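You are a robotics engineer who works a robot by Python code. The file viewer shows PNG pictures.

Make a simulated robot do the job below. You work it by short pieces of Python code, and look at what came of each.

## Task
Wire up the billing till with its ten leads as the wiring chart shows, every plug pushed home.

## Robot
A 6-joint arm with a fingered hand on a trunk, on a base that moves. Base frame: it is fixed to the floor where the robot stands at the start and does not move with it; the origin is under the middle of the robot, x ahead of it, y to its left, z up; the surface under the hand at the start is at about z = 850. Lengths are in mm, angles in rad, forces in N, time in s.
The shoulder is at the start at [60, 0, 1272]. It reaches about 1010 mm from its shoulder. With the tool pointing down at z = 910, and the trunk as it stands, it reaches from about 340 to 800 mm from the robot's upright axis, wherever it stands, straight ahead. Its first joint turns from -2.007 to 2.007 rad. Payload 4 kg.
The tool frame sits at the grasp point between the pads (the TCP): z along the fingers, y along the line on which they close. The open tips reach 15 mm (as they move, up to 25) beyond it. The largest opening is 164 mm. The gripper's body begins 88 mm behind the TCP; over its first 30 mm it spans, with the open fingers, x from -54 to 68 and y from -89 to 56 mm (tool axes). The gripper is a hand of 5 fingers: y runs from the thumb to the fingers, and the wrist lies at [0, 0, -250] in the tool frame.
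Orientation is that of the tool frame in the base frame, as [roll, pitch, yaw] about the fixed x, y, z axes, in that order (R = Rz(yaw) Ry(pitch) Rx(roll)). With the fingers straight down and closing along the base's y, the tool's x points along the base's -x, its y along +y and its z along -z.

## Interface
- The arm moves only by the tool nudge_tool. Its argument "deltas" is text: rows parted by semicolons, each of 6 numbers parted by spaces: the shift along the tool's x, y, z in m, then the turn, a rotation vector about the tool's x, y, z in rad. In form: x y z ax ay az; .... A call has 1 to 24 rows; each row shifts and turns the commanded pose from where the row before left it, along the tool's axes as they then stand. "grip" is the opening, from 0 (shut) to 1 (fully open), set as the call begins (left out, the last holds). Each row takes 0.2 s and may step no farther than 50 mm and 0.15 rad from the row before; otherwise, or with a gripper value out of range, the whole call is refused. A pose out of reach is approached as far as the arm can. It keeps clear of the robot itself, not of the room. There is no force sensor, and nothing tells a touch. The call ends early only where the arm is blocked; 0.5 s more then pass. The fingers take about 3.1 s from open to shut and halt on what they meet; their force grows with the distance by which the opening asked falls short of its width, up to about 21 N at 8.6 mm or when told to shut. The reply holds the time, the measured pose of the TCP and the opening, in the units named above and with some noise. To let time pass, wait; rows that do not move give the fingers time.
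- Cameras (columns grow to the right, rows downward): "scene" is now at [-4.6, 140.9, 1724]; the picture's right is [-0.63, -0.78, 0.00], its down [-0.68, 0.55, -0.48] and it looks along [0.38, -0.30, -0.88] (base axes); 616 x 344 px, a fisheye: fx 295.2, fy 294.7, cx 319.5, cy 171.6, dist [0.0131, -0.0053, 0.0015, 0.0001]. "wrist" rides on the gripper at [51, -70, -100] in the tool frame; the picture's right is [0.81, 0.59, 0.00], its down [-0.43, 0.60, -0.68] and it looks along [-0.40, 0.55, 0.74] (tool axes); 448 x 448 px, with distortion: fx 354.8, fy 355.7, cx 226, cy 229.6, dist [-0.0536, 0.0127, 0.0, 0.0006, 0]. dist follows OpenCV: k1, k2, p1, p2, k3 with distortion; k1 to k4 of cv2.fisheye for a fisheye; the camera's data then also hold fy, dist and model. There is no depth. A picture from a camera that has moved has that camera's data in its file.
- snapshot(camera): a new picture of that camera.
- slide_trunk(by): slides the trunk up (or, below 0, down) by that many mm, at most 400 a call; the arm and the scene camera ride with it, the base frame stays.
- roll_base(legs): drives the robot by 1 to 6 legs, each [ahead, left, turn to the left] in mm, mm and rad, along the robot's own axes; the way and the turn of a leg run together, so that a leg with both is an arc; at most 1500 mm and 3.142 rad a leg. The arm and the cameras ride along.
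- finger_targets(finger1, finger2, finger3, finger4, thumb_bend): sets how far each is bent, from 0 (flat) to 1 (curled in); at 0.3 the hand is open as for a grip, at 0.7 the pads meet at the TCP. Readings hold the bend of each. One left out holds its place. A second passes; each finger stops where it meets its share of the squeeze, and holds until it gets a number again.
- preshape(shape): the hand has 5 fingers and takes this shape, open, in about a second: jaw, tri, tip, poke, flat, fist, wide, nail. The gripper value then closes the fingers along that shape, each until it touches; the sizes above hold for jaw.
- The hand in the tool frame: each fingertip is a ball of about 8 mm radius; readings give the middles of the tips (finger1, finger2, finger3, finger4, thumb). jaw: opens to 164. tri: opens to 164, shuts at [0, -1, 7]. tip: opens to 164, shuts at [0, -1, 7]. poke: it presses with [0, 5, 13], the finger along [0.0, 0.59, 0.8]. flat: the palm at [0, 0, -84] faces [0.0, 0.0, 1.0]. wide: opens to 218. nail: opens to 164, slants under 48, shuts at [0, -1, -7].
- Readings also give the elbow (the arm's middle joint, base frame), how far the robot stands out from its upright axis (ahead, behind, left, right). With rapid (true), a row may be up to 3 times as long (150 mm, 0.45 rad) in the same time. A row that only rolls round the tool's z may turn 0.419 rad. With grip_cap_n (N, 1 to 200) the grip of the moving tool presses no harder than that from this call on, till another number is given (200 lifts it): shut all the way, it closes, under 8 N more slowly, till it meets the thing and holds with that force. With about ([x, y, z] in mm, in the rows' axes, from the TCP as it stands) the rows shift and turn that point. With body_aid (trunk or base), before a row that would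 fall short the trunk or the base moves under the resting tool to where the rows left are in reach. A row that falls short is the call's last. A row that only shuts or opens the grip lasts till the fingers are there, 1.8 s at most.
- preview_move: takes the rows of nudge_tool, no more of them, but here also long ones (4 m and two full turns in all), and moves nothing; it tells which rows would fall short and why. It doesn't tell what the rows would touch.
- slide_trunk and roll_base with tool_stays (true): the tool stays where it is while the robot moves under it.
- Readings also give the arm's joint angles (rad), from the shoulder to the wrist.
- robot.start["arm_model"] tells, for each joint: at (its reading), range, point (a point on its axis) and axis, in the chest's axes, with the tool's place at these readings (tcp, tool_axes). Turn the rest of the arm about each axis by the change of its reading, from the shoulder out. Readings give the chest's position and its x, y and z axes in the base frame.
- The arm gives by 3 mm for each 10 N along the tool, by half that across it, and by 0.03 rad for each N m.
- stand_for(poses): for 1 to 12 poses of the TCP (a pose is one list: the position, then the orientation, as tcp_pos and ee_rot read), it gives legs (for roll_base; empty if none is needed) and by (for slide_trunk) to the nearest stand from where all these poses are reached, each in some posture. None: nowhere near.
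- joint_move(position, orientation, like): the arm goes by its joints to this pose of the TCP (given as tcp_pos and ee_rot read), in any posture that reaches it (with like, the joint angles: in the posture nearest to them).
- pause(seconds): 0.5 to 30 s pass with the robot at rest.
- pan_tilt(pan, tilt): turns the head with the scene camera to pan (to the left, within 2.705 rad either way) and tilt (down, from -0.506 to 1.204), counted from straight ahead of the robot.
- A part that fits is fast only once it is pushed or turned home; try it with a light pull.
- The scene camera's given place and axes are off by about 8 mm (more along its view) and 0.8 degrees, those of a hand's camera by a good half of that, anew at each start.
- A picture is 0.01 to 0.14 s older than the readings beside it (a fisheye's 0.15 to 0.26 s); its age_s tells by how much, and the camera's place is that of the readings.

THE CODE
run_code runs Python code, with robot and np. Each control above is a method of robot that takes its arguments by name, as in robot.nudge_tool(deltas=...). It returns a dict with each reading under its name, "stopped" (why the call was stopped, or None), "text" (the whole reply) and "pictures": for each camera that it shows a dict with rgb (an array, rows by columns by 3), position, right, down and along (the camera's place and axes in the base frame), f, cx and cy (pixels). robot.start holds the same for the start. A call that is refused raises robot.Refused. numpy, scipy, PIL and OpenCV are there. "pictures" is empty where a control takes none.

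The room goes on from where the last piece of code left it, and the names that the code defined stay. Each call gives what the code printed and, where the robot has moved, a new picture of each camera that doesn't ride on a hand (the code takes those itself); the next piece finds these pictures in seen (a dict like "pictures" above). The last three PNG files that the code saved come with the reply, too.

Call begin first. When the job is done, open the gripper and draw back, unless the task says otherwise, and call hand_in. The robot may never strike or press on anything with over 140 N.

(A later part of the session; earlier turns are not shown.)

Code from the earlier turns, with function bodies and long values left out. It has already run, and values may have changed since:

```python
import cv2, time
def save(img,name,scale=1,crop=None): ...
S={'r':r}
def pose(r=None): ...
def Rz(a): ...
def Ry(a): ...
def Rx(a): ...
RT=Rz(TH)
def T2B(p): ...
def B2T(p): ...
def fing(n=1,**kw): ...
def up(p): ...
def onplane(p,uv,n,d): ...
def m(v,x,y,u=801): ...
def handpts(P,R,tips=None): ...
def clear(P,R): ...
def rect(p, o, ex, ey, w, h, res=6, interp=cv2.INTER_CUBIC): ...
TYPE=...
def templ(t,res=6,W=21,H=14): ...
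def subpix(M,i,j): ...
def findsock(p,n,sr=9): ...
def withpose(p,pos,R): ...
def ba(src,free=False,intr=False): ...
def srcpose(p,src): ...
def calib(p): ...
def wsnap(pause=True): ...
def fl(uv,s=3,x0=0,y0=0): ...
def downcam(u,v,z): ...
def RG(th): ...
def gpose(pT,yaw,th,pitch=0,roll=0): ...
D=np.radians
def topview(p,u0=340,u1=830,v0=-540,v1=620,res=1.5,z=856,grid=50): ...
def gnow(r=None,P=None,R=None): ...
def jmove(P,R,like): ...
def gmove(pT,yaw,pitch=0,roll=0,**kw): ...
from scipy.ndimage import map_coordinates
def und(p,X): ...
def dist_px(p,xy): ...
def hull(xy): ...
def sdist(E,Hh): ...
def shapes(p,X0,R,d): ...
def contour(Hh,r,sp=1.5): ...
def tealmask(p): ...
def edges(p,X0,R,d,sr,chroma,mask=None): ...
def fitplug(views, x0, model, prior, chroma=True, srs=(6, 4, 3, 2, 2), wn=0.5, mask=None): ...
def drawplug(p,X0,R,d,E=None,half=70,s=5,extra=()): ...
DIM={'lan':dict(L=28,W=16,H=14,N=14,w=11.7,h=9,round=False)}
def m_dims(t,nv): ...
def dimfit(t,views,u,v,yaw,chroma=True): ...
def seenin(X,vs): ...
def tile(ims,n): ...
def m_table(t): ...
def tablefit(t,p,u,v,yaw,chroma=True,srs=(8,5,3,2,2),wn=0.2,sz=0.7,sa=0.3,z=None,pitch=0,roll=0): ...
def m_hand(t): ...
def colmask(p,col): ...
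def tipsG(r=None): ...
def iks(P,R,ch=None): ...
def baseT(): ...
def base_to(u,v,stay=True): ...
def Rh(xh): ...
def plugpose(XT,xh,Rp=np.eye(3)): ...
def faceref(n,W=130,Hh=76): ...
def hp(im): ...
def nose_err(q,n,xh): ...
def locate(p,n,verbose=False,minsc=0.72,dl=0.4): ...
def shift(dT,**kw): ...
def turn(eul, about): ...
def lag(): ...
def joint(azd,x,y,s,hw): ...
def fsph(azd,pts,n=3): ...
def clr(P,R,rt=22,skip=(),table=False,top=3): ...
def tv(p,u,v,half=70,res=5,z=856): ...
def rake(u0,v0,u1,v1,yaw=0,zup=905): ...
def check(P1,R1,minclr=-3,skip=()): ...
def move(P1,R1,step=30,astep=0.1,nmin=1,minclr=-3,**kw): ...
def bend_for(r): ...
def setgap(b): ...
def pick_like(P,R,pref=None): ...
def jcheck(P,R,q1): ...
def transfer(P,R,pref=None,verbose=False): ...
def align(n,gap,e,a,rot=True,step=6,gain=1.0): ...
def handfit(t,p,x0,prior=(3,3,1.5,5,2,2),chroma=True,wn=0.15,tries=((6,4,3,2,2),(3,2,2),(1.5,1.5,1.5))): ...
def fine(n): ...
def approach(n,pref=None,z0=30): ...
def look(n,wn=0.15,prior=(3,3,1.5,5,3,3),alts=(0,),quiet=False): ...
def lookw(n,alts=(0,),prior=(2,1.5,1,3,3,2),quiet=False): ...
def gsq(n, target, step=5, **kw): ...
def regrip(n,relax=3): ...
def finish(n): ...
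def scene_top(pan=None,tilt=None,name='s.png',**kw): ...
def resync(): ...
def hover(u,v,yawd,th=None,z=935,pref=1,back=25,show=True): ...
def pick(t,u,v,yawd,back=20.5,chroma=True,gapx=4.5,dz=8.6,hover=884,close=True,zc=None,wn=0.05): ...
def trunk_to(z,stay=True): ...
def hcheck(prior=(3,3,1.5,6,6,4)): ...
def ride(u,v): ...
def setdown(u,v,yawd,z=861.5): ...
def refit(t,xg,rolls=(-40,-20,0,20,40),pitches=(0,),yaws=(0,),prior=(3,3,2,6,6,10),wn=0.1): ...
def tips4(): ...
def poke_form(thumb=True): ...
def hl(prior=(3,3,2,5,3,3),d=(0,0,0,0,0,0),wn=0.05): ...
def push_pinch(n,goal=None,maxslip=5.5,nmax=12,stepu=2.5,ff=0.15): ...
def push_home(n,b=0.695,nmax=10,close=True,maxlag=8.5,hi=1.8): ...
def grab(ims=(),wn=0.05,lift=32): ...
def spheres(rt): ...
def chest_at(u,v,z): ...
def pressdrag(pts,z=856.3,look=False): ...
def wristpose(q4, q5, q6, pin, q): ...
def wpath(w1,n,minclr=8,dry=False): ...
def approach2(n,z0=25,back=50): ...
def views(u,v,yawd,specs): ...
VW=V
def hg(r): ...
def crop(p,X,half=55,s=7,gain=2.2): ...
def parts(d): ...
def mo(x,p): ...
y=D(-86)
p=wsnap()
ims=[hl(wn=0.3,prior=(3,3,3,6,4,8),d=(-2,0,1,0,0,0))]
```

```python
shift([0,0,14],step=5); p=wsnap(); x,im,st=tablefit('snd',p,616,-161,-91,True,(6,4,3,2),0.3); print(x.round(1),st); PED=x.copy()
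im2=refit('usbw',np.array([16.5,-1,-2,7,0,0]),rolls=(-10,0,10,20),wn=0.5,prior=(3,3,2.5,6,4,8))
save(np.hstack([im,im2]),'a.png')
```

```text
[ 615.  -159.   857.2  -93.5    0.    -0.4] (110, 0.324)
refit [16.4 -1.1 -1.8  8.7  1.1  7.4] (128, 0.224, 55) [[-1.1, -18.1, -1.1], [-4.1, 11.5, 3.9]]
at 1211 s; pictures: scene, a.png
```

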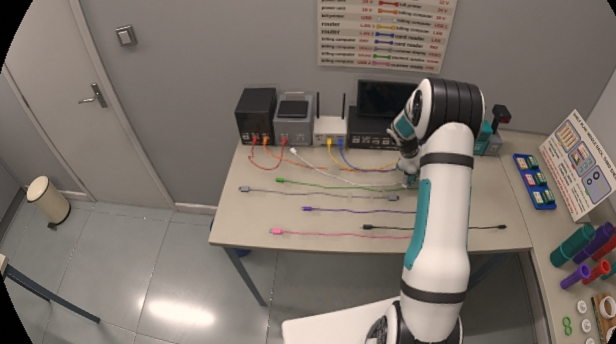

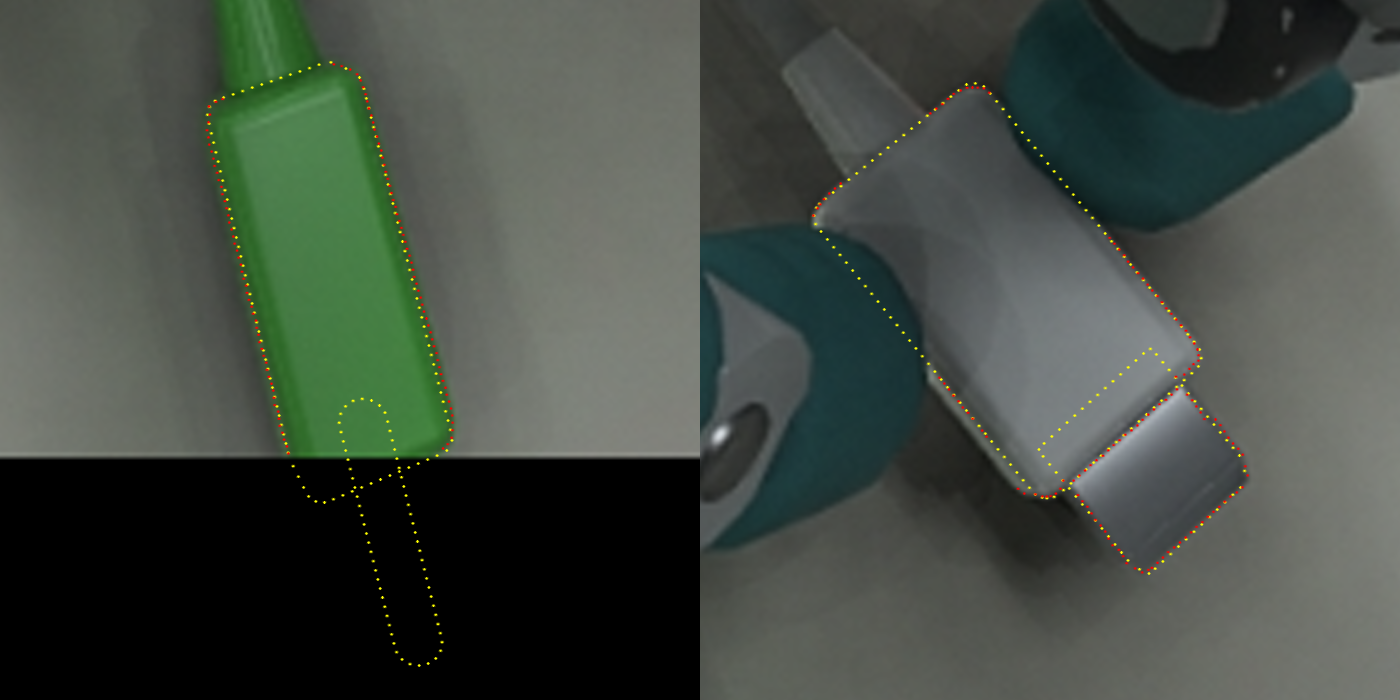

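```python
def over(ped,z,fwd=4.5):
    xh=S['xh']; yp=D(ped[3]); yh=yp-D(xh[3]); F=np.array([ped[0],ped[1],0])+fwd*np.array([np.cos(yp),np.sin(yp),0])
    o=F-Rz(yh)@np.array([xh[0],xh[1],0]); return np.array([o[0],o[1],z]),yh
def tipsP():   # tip centres in the plug's frame (x from the front face, y, z)
    return ((tipsG()-S['xh'][:3])@Rh(S['xh'])).round(1).tolist()
PED=np.array([615.4,-160,856,-91.5])
o,yh=over(PED,882); gmove(o,yh,step=10,astep=0.05); o,yh=over(PED,871); gmove(o,yh,step=4)
ims=[hl(wn=0.5,prior=(3,3,3,6,4,8))]; print(tipsP())
for z in (867,865,863):
    gmove([o[0],o[1],z],yh,step=2); ims.append(hl(wn=0.5,prior=(3,3,3,6,4,8))); print(z,tipsP())
save(tile([cv2.resize(i,(420,420),interpolation=cv2.INTER_AREA) for i in ims],4),'b.png')
```

```text
hand [16.7 -1.1 -0.9  8.5  0.4  4.5] (0.213, 59) [[0.5, -17.9, 0.6], [-4.1, 11.5, 3.9]] tips over centre 3.0 gap 29.9 z 872.0
[[-18.5, -14.1, 2.5], [-18.7, 15.8, 3.4]]
hand [16.6 -0.  -0.3  8.4  0.2  2.8] (0.231, 52) [[0.0, -16.6, -0.1], [-3.9, 11.8, 3.6]] tips over centre 2.0 gap 28.9 z 868.8
867 [[-18.8, -14.0, 0.8], [-18.6, 14.8, 3.1]]
hand [16.4 -0.1  1.9  8.2  0.   1.2] (0.232, 57) [[0.0, -16.6, -0.1], [-3.9, 11.8, 3.6]] tips over centre -0.2 gap 28.9 z 866.2
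865 [[-18.5, -14.0, -1.7], [-18.4, 14.7, 1.3]]
hand [14.5 -1.2  7.  17.8  4.7 13. ] (0.258, 42) [[0.0, -16.6, -0.1], [-6.7, 7.9, 4.3]] tips over centre -6.4 gap 25.8 z 864.3
863 [[-17.8, -11.9, -6.1], [-17.1, 13.8, -7.5]]
at 1218 s; pictures: scene, b.png
```

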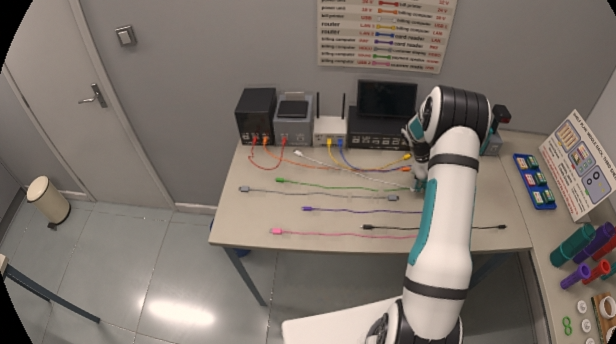

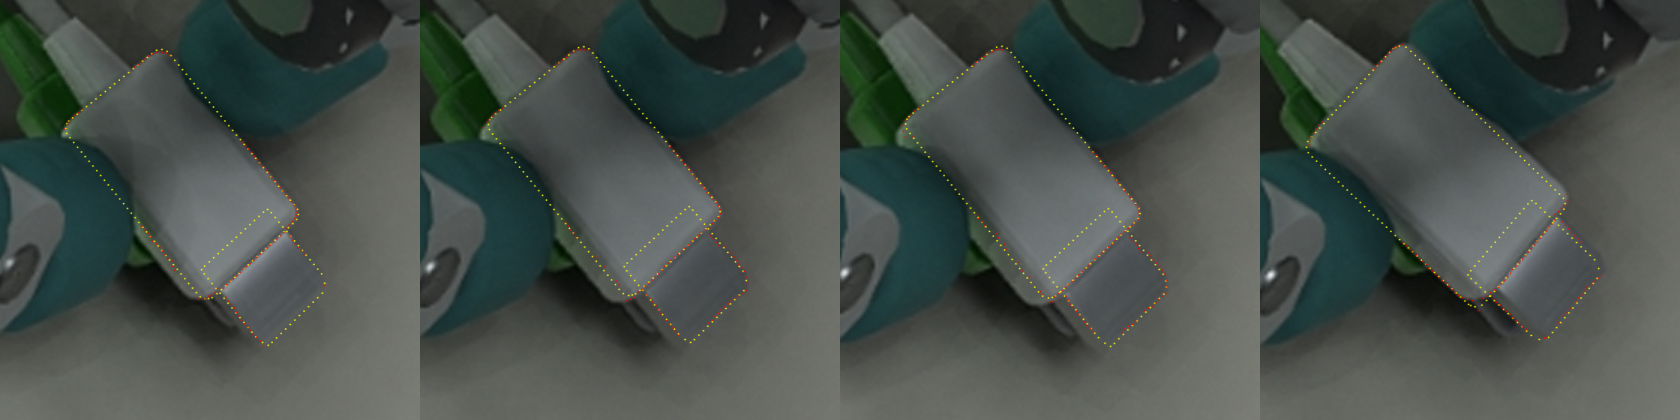

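```python
hg(19); shift([0,0,3],step=2)
im=refit('usbw',np.array([16,0,0,10,0,0]),rolls=(-15,0,15),wn=0.5,prior=(3,3,4,8,4,8)); print(gnow())
save(np.hstack([cv2.resize(up(S['p']),(700,700),interpolation=cv2.INTER_CUBIC),im]),'b.png')
```

```text
refit [16.3 -2.1  2.8  4.  -1.1 -7.6] (156, 0.194, 107) [[0.9, -19.6, 0.2], [1.5, 18.9, 0.2]]
(array([ 619.491, -149.6  ,  865.466]), array([-99.889,   0.006,  -0.344]))
at 1220 s; pictures: scene, b.png
```

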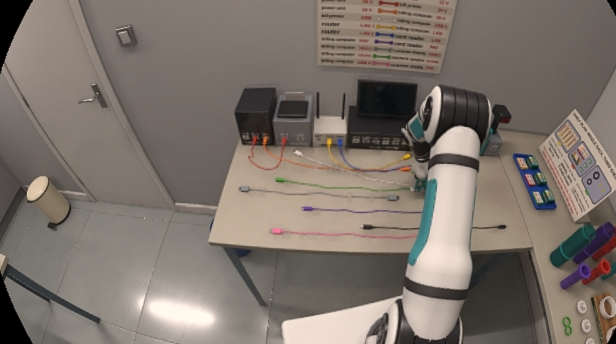

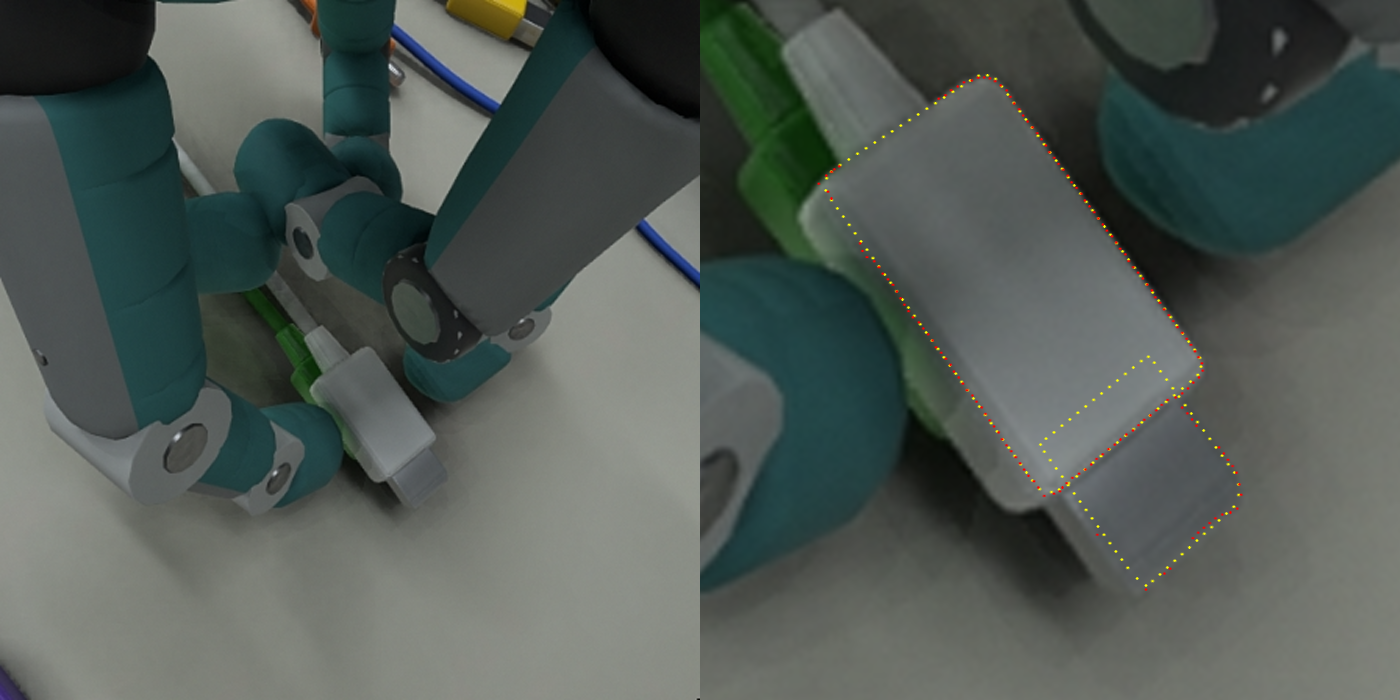

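```python
p0=S['p']; setgap(0.58); shift([0,0,25],step=8)
X0,Rp,d=m_hand('usbw')(S['xh'],p0); c=B2T(X0); print(c)
VQ=[p0]+views(c[0],c[1],-96,[(0,30,-6,895),(0,70,-15,900),(45,35,-6,900),(-45,35,-6,900)])
for i,p in enumerate(VQ): p['vi']=i
def mo(x,p): return T2B(x[:3]+x[6+3*p['vi']:9+3*p['vi']]),RT@Rz(D(x[3]))@Ry(D(x[4]))@Rx(D(x[5])),DIM['usbw']
x,Es,st=fitplug(VQ,[c[0],c[1],867,-96,0,0]+[0]*15,mo,[3,3,3,3,5,5]+[0.5]*15,False,(5,3,2,2),0.5); print(x[:6],st,x[6:].reshape(-1,3).round(1).tolist())
for p in VQ: print(tablefit('usbw',p,x[0],x[1],x[3],False,(4,3,2,2),0.5,sz=3,sa=5,z=x[2])[::2])
save(tile([drawplug(p,*mo(x,p),E,55,4) for p,E in zip(VQ[1:],Es[1:])],4),'a.png')
```

```text
[ 614.354 -165.16   868.32 ]
[ 614.181 -165.449  868.149  -95.435   -0.032   -0.989] (706, 0.249) [[-0.0, 0.3, 0.2], [-0.5, 0.4, -0.2], [0.1, -1.1, 0.2], [-0.9, 0.1, -0.4], [1.3, 0.2, 0.2]]
(array([ 614.372, -165.193,  868.288,  -96.024,   -1.464,   -7.733]), (155, 0.196))
(array([ 613.747, -165.117,  867.914,  -95.819,   -1.11 ,   -0.031]), (140, 0.208))
(array([ 614.395, -166.57 ,  868.153,  -95.03 ,    0.613,   -1.492]), (146, 0.184))
(array([ 612.461, -165.844,  869.483,  -94.969,    0.865,   -3.584]), (131, 0.234))
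(array([ 614.873, -162.909,  873.539,  -95.236,    0.852,    0.724]), (150, 0.222))
at 1231 s; pictures: scene, a.png
```

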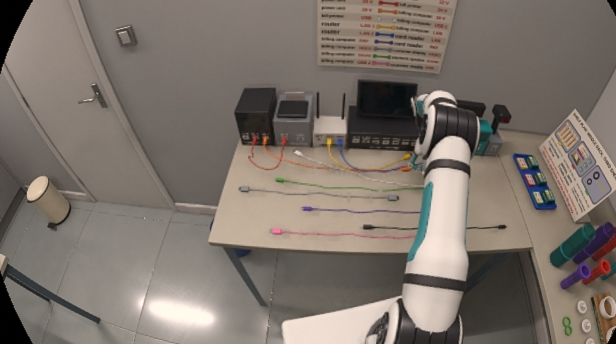

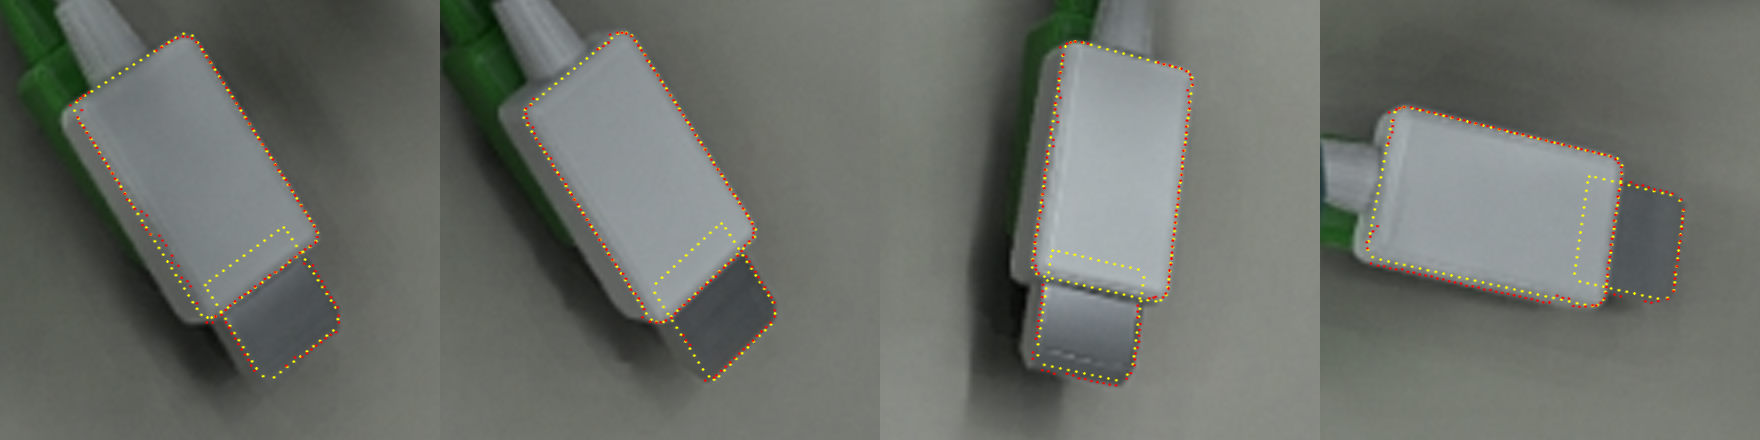

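```python
from scipy.ndimage import gaussian_filter1d
_edges0=edges
def edges_w(p,X0,R,d,sr,chroma,mask=None):
    sh=shapes(p,X0,R,d); out=[]; img=p['rgb'].astype(np.float32); occ=tealmask(p) if mask is None else (tealmask(p)|mask)
    camx=(R.T@(np.array(p['position'])-X0))[0]
    for k in (0,1):
        Ps,Ns=contour(*sh[k]); ok=np.ones(len(Ps),bool)
        for j in range(3):
            if j==k or (k==0 and j==1 and camx<0): continue
            ok&=sdist(Ps,sh[j][0])-sh[j][1]>1.5
        ts=np.arange(-sr-1.5,sr+1.51,0.25); uv=dist_px(p,Ps[:,None]+ts[None,:,None]*Ns[:,None])
        prof=np.stack([map_coordinates(img[...,c],[uv[...,1],uv[...,0]],order=1,mode='nearest') for c in range(3)],-1)
        oc=map_coordinates(occ,[uv[...,1],uv[...,0]],order=0,mode='constant',cval=1)
        ok&=~oc[:,len(ts)//2-4:len(ts)//2+5].any(1)
        lum=prof.mean(2,keepdims=True); prof=lum+(prof-lum)*d.get('cg',2.0)
        g=np.linalg.norm(prof[:,6:]-prof[:,:-6],axis=2)/1.732; tg=ts[3:-3]
        for a in range(len(Ps)): g[a]*=~np.array([oc[a,j:j+7].any() for j in range(len(tg))])
        g=np.log1p(g/3); w=ok.astype(float)
        gs=gaussian_filter1d(g*w[:,None],2.0,axis=0,mode='wrap')/(gaussian_filter1d(w,2.0,mode='wrap')[:,None]+1e-6); gs=np.expm1(gs)*3
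        E=[]
        for a in np.where(ok)[0]:
            G=gs[a]; pk=[j for j in range(2,len(tg)-2) if G[j]>=G[j-1] and G[j]>G[j+1] and G[j]>4 and G[j]>1.25*G[max(j-7,0):j+8].min()]
            if not pk: continue
            j=max(pk,key=lambda j:np.log(G[j])*0.6-0.5*(tg[j]/(sr*0.7))**2+0.12*tg[j])
            ww=np.clip(G[max(j-4,0):j+5]-0.75*G[j],0,None); E.append(Ps[a]+Ns[a]*(ww*tg[max(j-4,0):j+5]).sum()/ww.sum())
        out.append(np.array(E).reshape(-1,2))
    return out
def edges(p,X0,R,d,sr,chroma,mask=None):
    return (edges_w if d.get('weak') else _edges0)(p,X0,R,d,sr,chroma,mask)
DIM['usbs']=dict(DIM['usb']); DIM['usbs'].update(weak=True,h=5)
x,ims=dimfit('usbs',VW,650,106.3,90,False)
def mo(x,p):
    d=dict(DIM['usbs']); d.update(L=x[4],W=x[5],H=x[6],N=x[7],w=x[8],h=x[9]); i=p['vi']; return T2B(x[:3]+x[10+3*i:13+3*i]),RT@Rz(D(x[3])),d
x,Es,st=fitplug(VQ,[614.2,-165.4,867.5,-95.4,27.5,16.5,9.5,9.2,11.7,5]+[0]*15,mo,[3,3,3,3]+[2]*6+[0.5]*15,False,(4,3,2,2),0.7); print(x[:10],st)
save(tile(ims+[drawplug(p,*mo(x,p),E,50,4) for p,E in zip(VQ[:4],Es)],4),'a.png')
```

```text
[649.954 106.593 856.434  90.161  27.669  16.733   3.129   7.935  11.473
   1.401] table 854.8692367716267 (604, 0.18)
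[[0.5, -0.6, -0.2], [-0.6, 0.2, 0.1], [0.1, -0.1, -0.1], [-0.1, 0.6, 0.2]]
[ 614.375 -165.753  866.424  -95.493   27.783   16.923    9.579    8.896
   12.268    5.431] (788, 0.15)
at 1231 s; pictures: a.png
```

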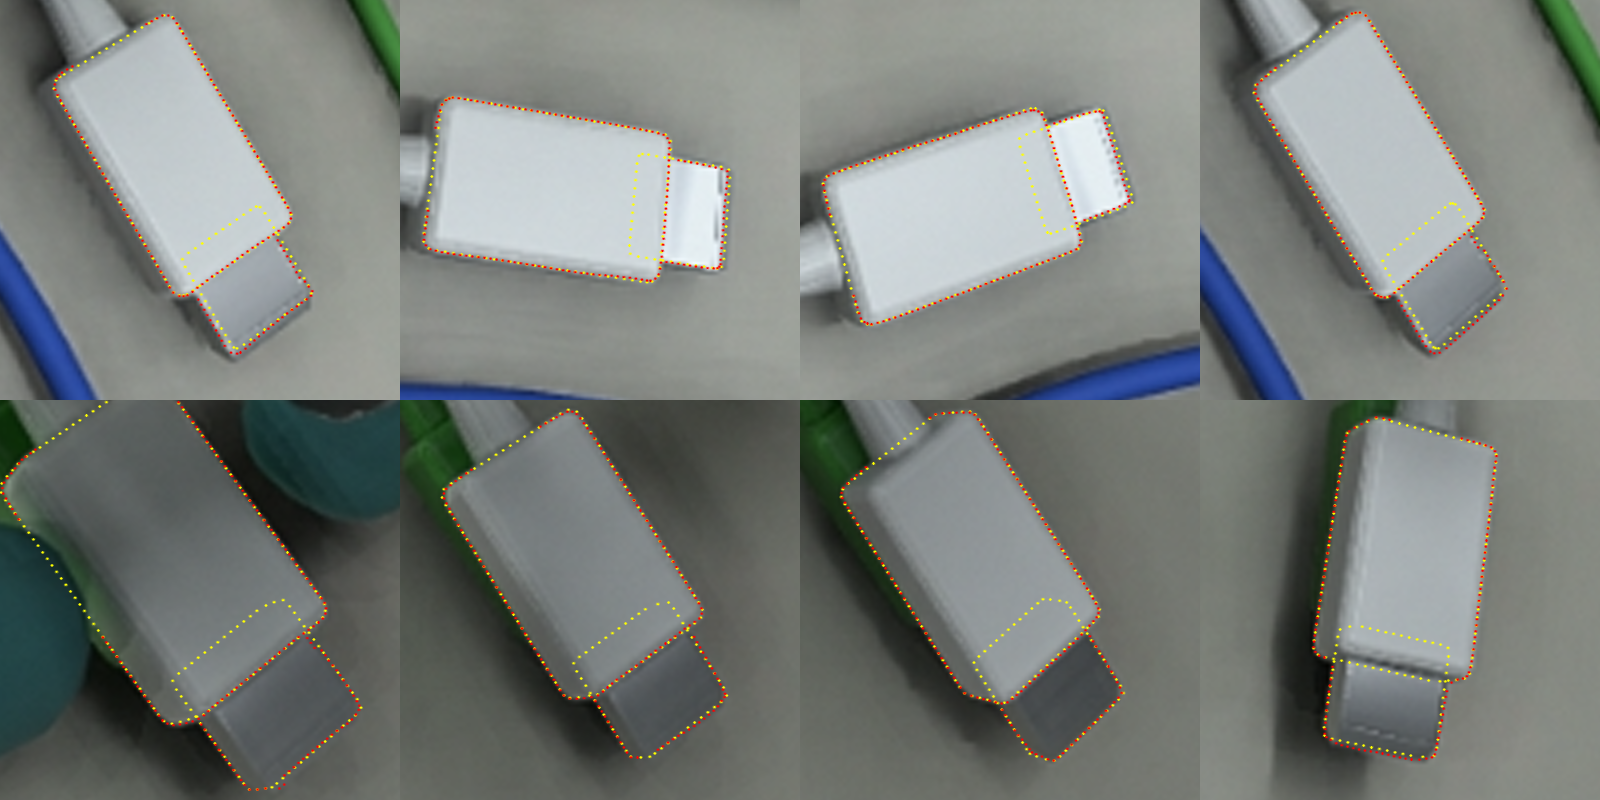

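```python
DIM['usbs'].update(L=27.75,W=16.9,H=9.6,N=8.95,w=12.25,h=5.4); TYPE['BUSB']=TYPE['CU1']='usbs'
pick('usbs',614.4,-165.7,-95.5,back=20,chroma=False,dz=4.6,gapx=1.8,close=False,wn=0.5,zc=866.4,hover=895); print(gnow())
grab(wn=0.5,lift=10); print(tipsP())
```

```text
table [ 614.7 -164.5  865.9  -96.1   -1.8   -1.2] (160, 0.132)
low [ 19.6  -1.  -16.1  -0.1  -1.7  -1.6] (139, 0.184, 80)
down 865.0 [19.3  0.6  1.3  0.3 -1.3 -1.1] (178, 0.143, 116) [[1.0, -19.7, 0.9], [2.0, 20.1, 1.2]]
(array([ 615.097, -146.171,  865.443]), array([-96.164,   0.178,   0.057]))
hand [15.7  0.1  1.9 -0.1 -0.3 -1.1] (0.148, 77) [[-3.0, -14.7, -0.3], [-3.7, 13.9, 1.3]] tips over centre -1.3 gap 28.7 z 865.5
hand [14.8 -0.   1.5 -0.9 -0.3 -0.9] (0.152, 74) [[-4.9, -13.6, 0.5], [-3.9, 15.5, 2.0]] tips over centre -0.1 gap 29.2 z 881.0
[[-19.5, -13.8, -1.1], [-19.0, 15.2, 0.9]]
at 1245 s; pictures: scene, b.png
```

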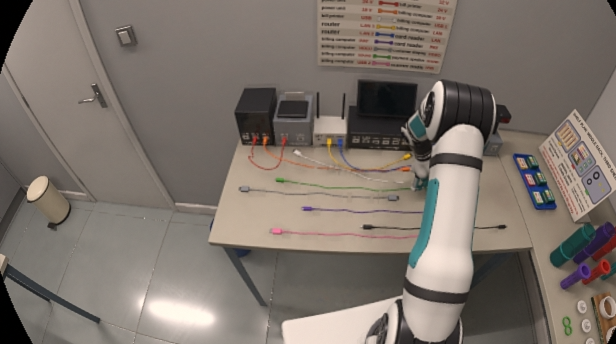

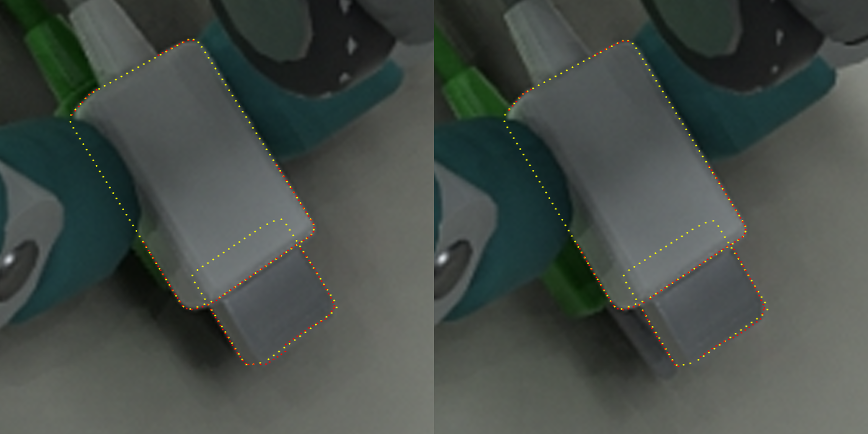

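```python
gmove([640,-200,885],D(-90),step=10); gmove([652,-275,880],D(-90),step=10); scene_top()
```

```text
at 1250 s; pictures: scene, s.png
```

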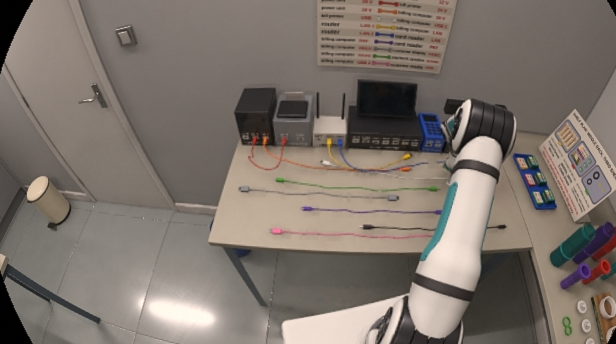

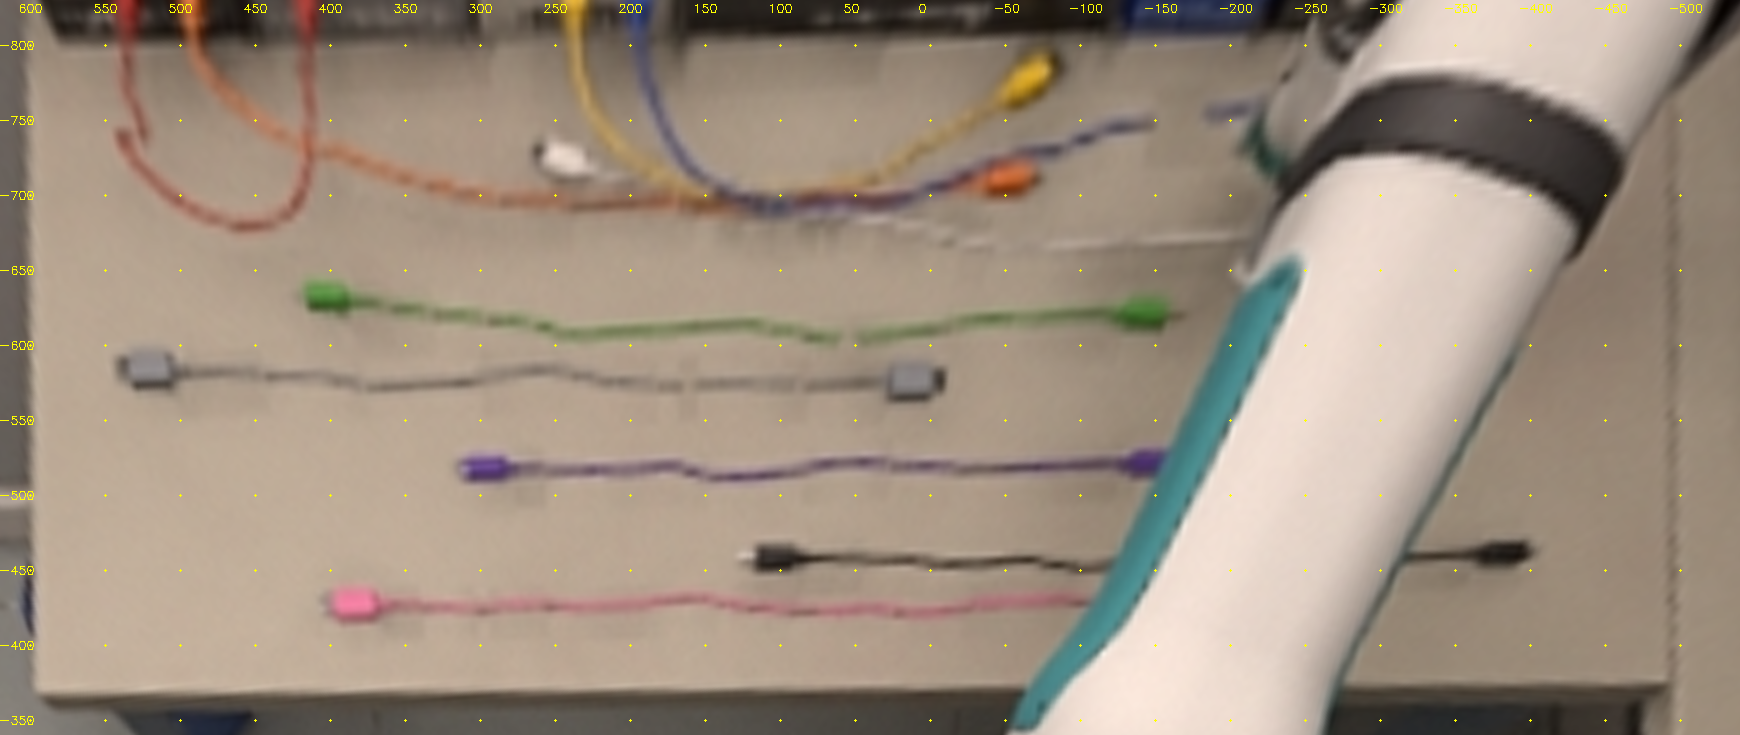

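```python
gmove([650,-275,866],D(-90),step=6); gmove([650,-275,859.5],D(-90),step=3); hg(20); gmove([650,-275,900],D(-90),step=10); setgap(0.58)
gmove([600,-120,1000],D(-86),step=35); transfer(*gpose([590,-130,1010],D(70),S['th']),1); gmove([620,-150,1000],D(10),step=30); print(S['r']['joint angles'])
ride(2,480); gmove([700,275,945],D(5),step=20); print(S['r']['joint angles'])
p=wsnap(); save(topview(p,640,800,180,340,5,856,10),'a.png'); save(up(p),'b.png',1.5)
```

```text
to [0.84 0.61 0.   1.6  0.54 1.11 1.05] (140.8, 'c2', 'table') 975 
[0.764, 0.435, 0.0, 1.916, 0.677, 0.499, 1.902]
base (array([  6.366, 490.421]), 0.0) [0.763, 0.435, 0.0, 1.916, 0.67, 0.496, 1.916]
[0.703, 0.677, 0.0, 1.679, 0.618, 0.431, 2.091]
at 1269 s; pictures: scene, a.png, b.png
```

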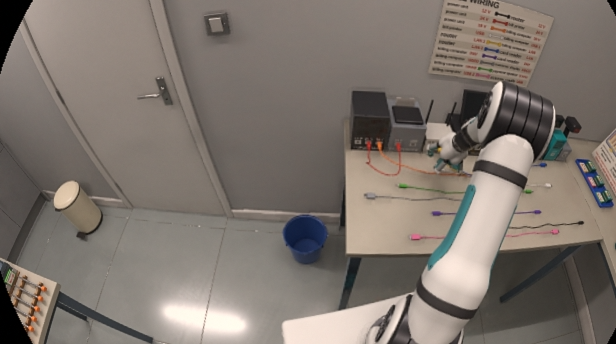

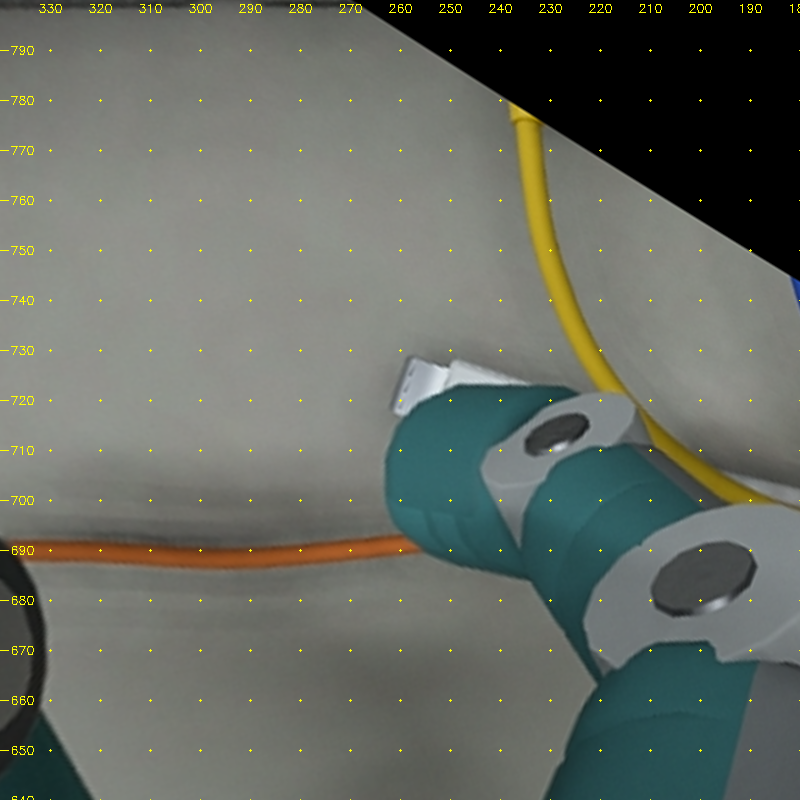

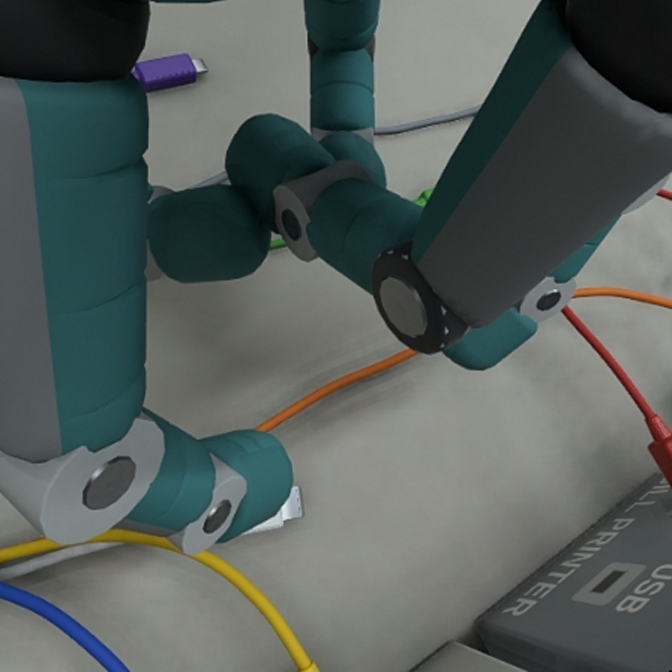

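```python
gmove([690,245,935],D(5),step=20)
p=wsnap(); save(topview(p,650,790,160,320,5,856,10),'a.png'); print(tablefit('usbw',p,720,252,73,False,(8,5,3,2),0.3)[::2])
```

```text
(array([720.228, 252.065, 855.18 ,  71.509,   0.006,   0.   ]), (107, 0.214))
at 1270 s; pictures: scene, a.png
```

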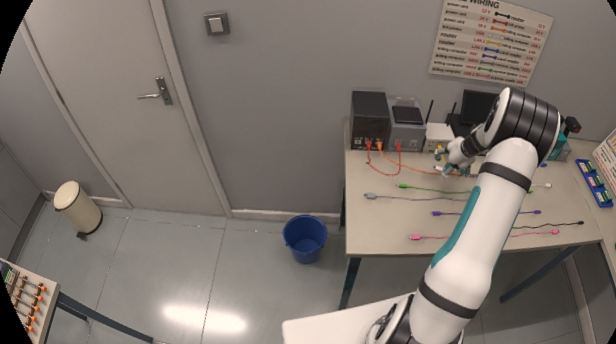

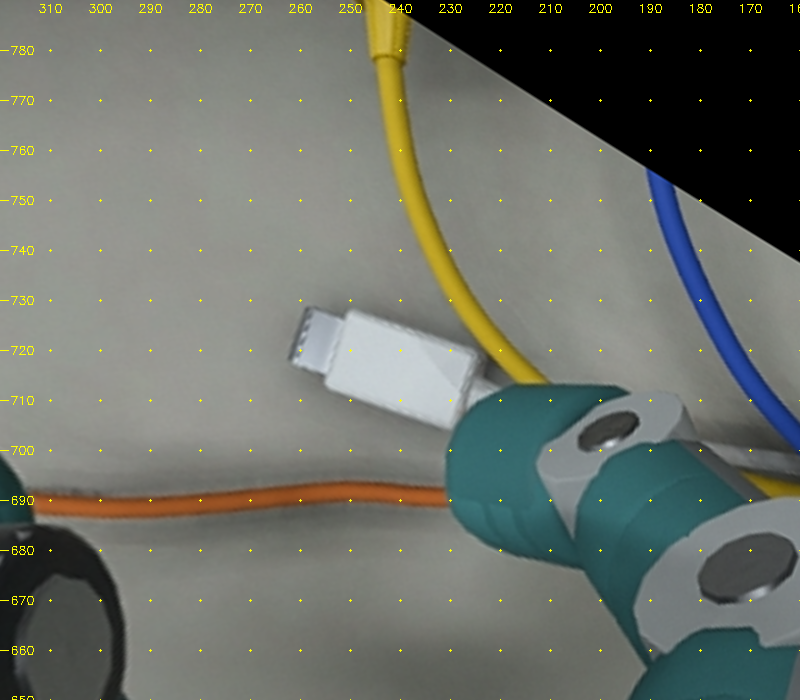

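```python
y=D(5); gmove([705,300,930],y,step=20); rake(712,305,662,305,y,zup=895)
gmove([718.5,243,895],y,step=15); gmove([718.5,243,873],y,step=6); gmove([718.5,243,866.3],y,step=2); print(gnow()[0],tipsG().round(1).tolist())
gmove([716,312,866.3],y,step=5); gmove([716,312,895],y,step=6); setgap(0.55)
gmove([700,300,935],D(40),step=15); gmove([708,295,930],D(80),step=15)
p=wsnap(); save(topview(p,630,790,230,390,5,856,10),'a.png'); save(up(p),'b.png',1.5)
```

```text
[715.259 235.173 869.797] [[-2.4, -8.2, 0.2], [-0.8, 10.2, -0.1]]
at 1295 s; pictures: scene, a.png, b.png
```

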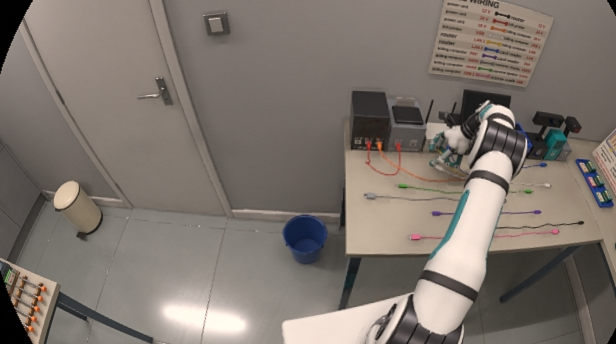

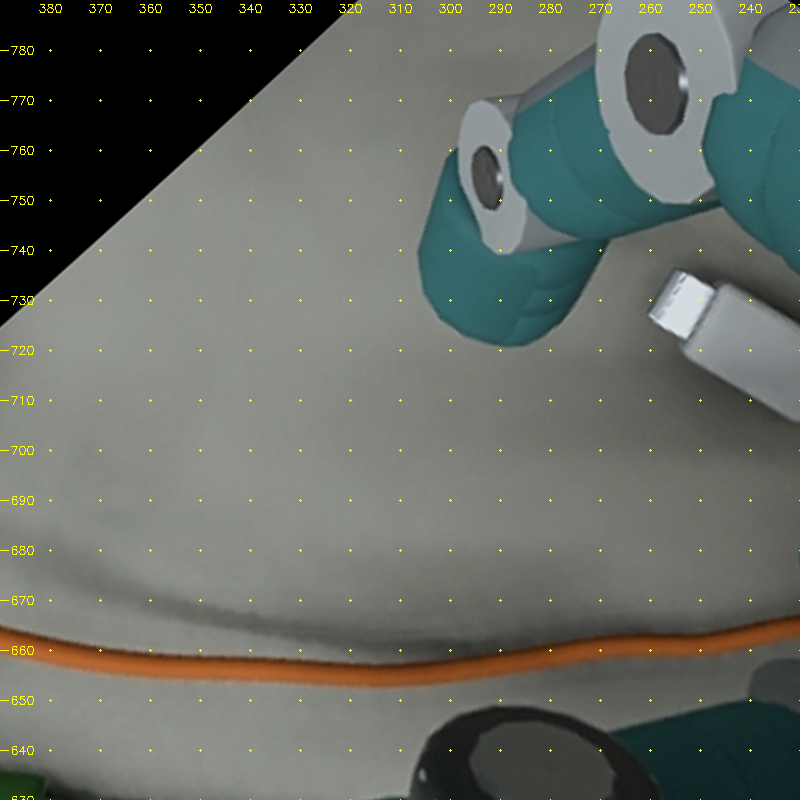

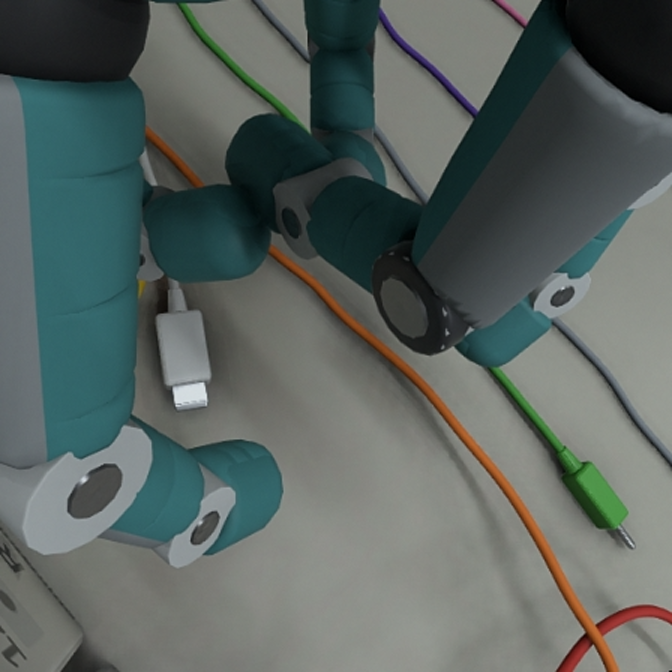

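```python
_ride0=ride
def ride(u,v):
    _ride0(u,v)
    try: resync()
    except robot.Refused: S['cmd']=pose()
resync(); gmove([715,290,935],D(30),step=15); gmove([735,275,925],D(-8),step=15); print(S['r']['joint angles'])
rake(752,263,708,266,D(-8),zup=900); setgap(0.55)
gmove([700,270,935],D(30),step=15); gmove([695,245,935],D(80),step=15)
p=wsnap(); save(topview(p,620,780,180,340,5,856,10),'a.png'); save(up(p),'b.png',1.5)
```

```text
[0.62, 0.759, 0.0, 1.592, 0.335, 0.328, 2.623]
at 1315 s; pictures: scene, a.png, b.png
```

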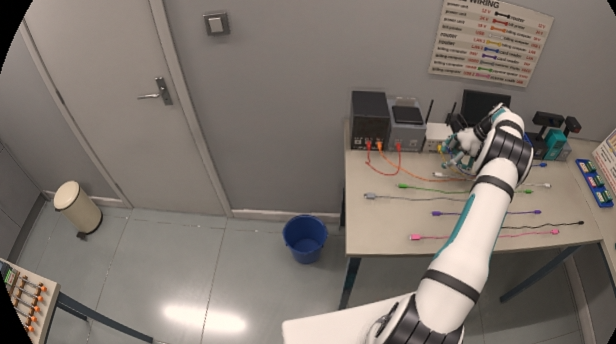

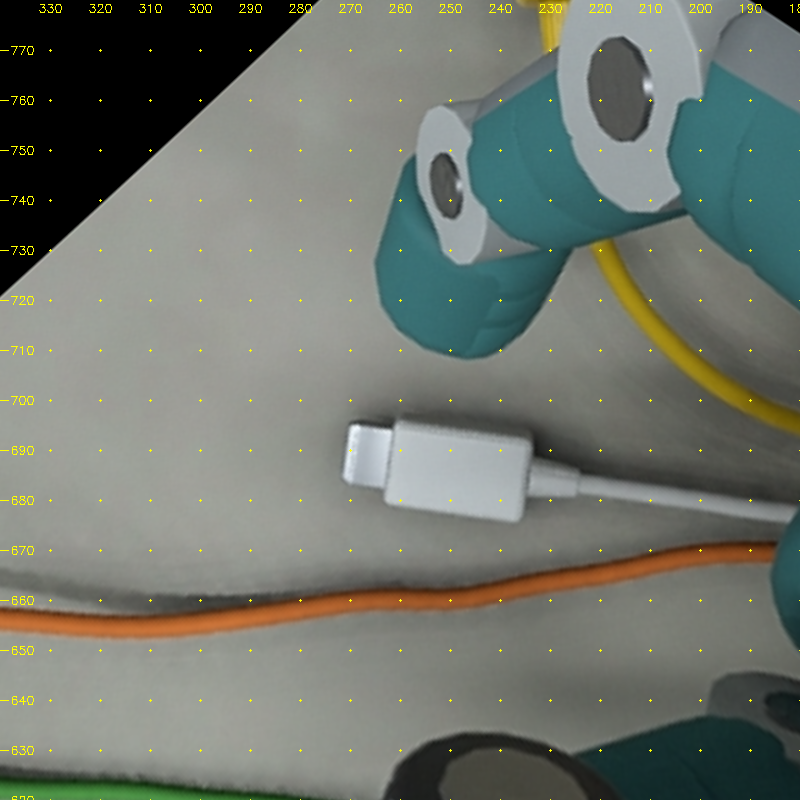

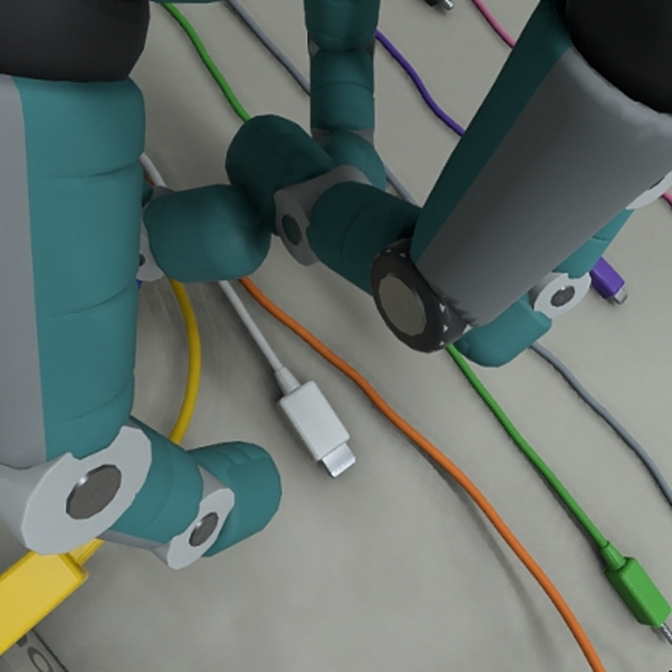

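```python
S['th']=D(20); y=D(84)
gmove([697,288,890],y,step=15,astep=0.06); hg(27); gmove([697,288,866],y,step=8); gmove([697,288,858],y,step=4)
gmove([683,285,858],y,step=3); gmove([680,250,858],y,step=5); gmove([681,252,875],y,step=6)
pick('usbw',688,262,82,back=15,chroma=False,dz=7.6,gapx=1.8,close=False,wn=0.3); print(gnow()); save(up(wsnap()),'a.png',1.3)
```

```text
table [688.9 261.8 855.   81.7  -0.   -0.1] (138, 0.218)
low [ 12.9   1.4 -15.7  -0.   -0.   -0. ] (122, 0.22, 53)
down 858.4 [16.  -1.3 -4.   0.1 -0.  -0. ] (136, 0.177, 68) [[0.2, -19.2, -0.0], [0.9, 17.3, 1.0]]
(array([685.199, 244.273, 859.45 ]), array([81.75 , -0.145, -0.057]))
at 1330 s; pictures: scene, b.png, a.png
```

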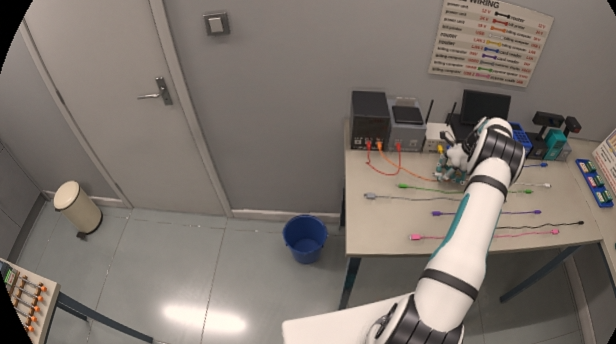

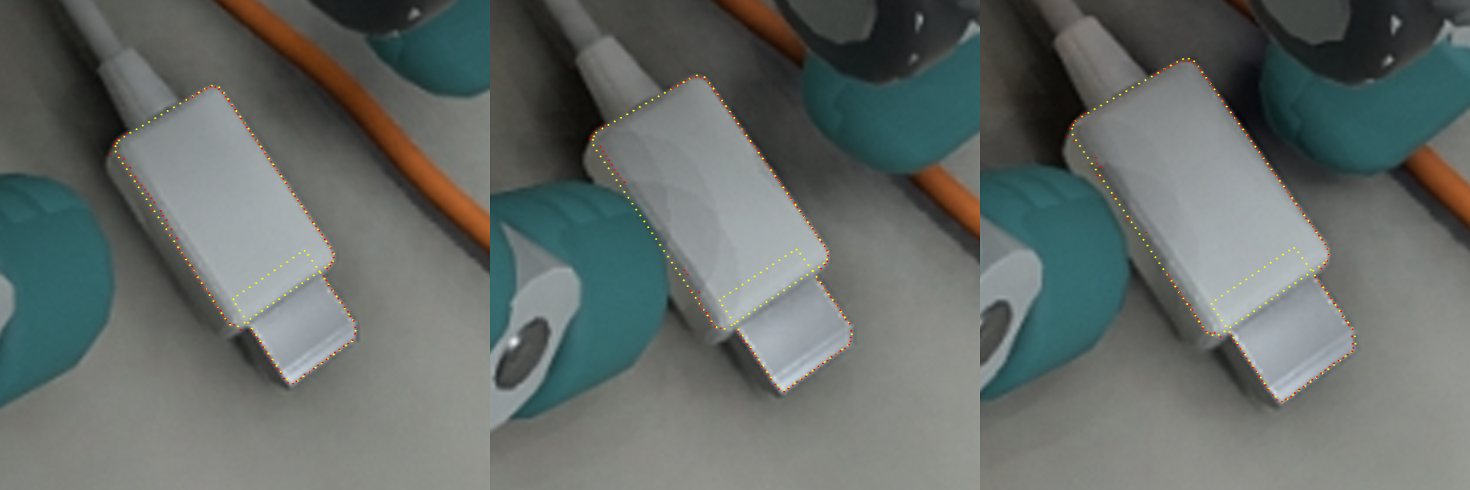

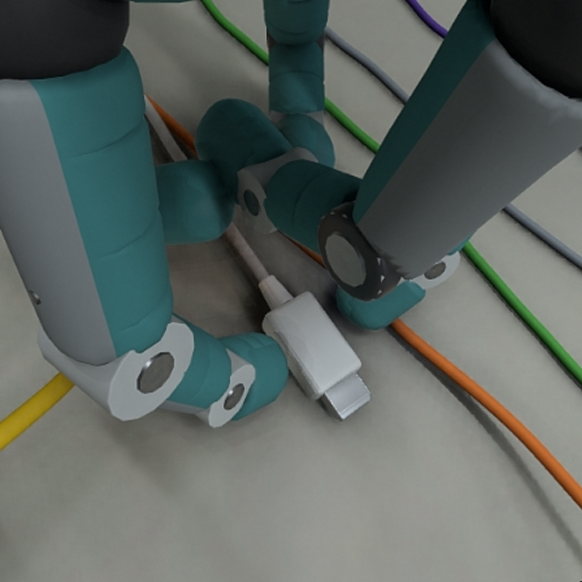

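```python
shift([0.8,0,-0.3],step=2)
fing(2,finger1=1.0,finger4=1.0); ims=[hl(wn=0.3,prior=(3,3,3,6,4,8),d=(-2,0,1,0,0,0))]; print(S['r']['bend'])
shift([0,0,10],step=3); S['t']='usbs'; ims.append(refit('usbs',S['xh']+[0,0,-1,0,0,0],rolls=(-20,-10,0,10,20),wn=0.5,prior=(3,3,2.5,6,4,8))); print(tipsP())
save(np.hstack([cv2.resize(up(S['p']),(700,700),interpolation=cv2.INTER_CUBIC)]+ims[1:]),'b.png')
```

```text
hand [ 13.2  -2.3  -3.4  -1.7   2.5 -10.4] (0.181, 43) [[-1.1, -15.4, 1.7], [-1.0, 13.3, 0.4]] tips over centre 3.8 gap 28.7 z 859.0
[0.67, 0.76, 0.76, 0.68, 1.0]
refit [13.1 -2.3 -4.3 -1.5  0.9 -2.5] (107, 0.136, 51) [[-1.1, -15.4, 1.7], [-1.0, 13.3, 0.4]]
[[-13.9, -13.7, 5.3], [-14.5, 15.0, 5.2]]
at 1335 s; pictures: scene, b.png
```

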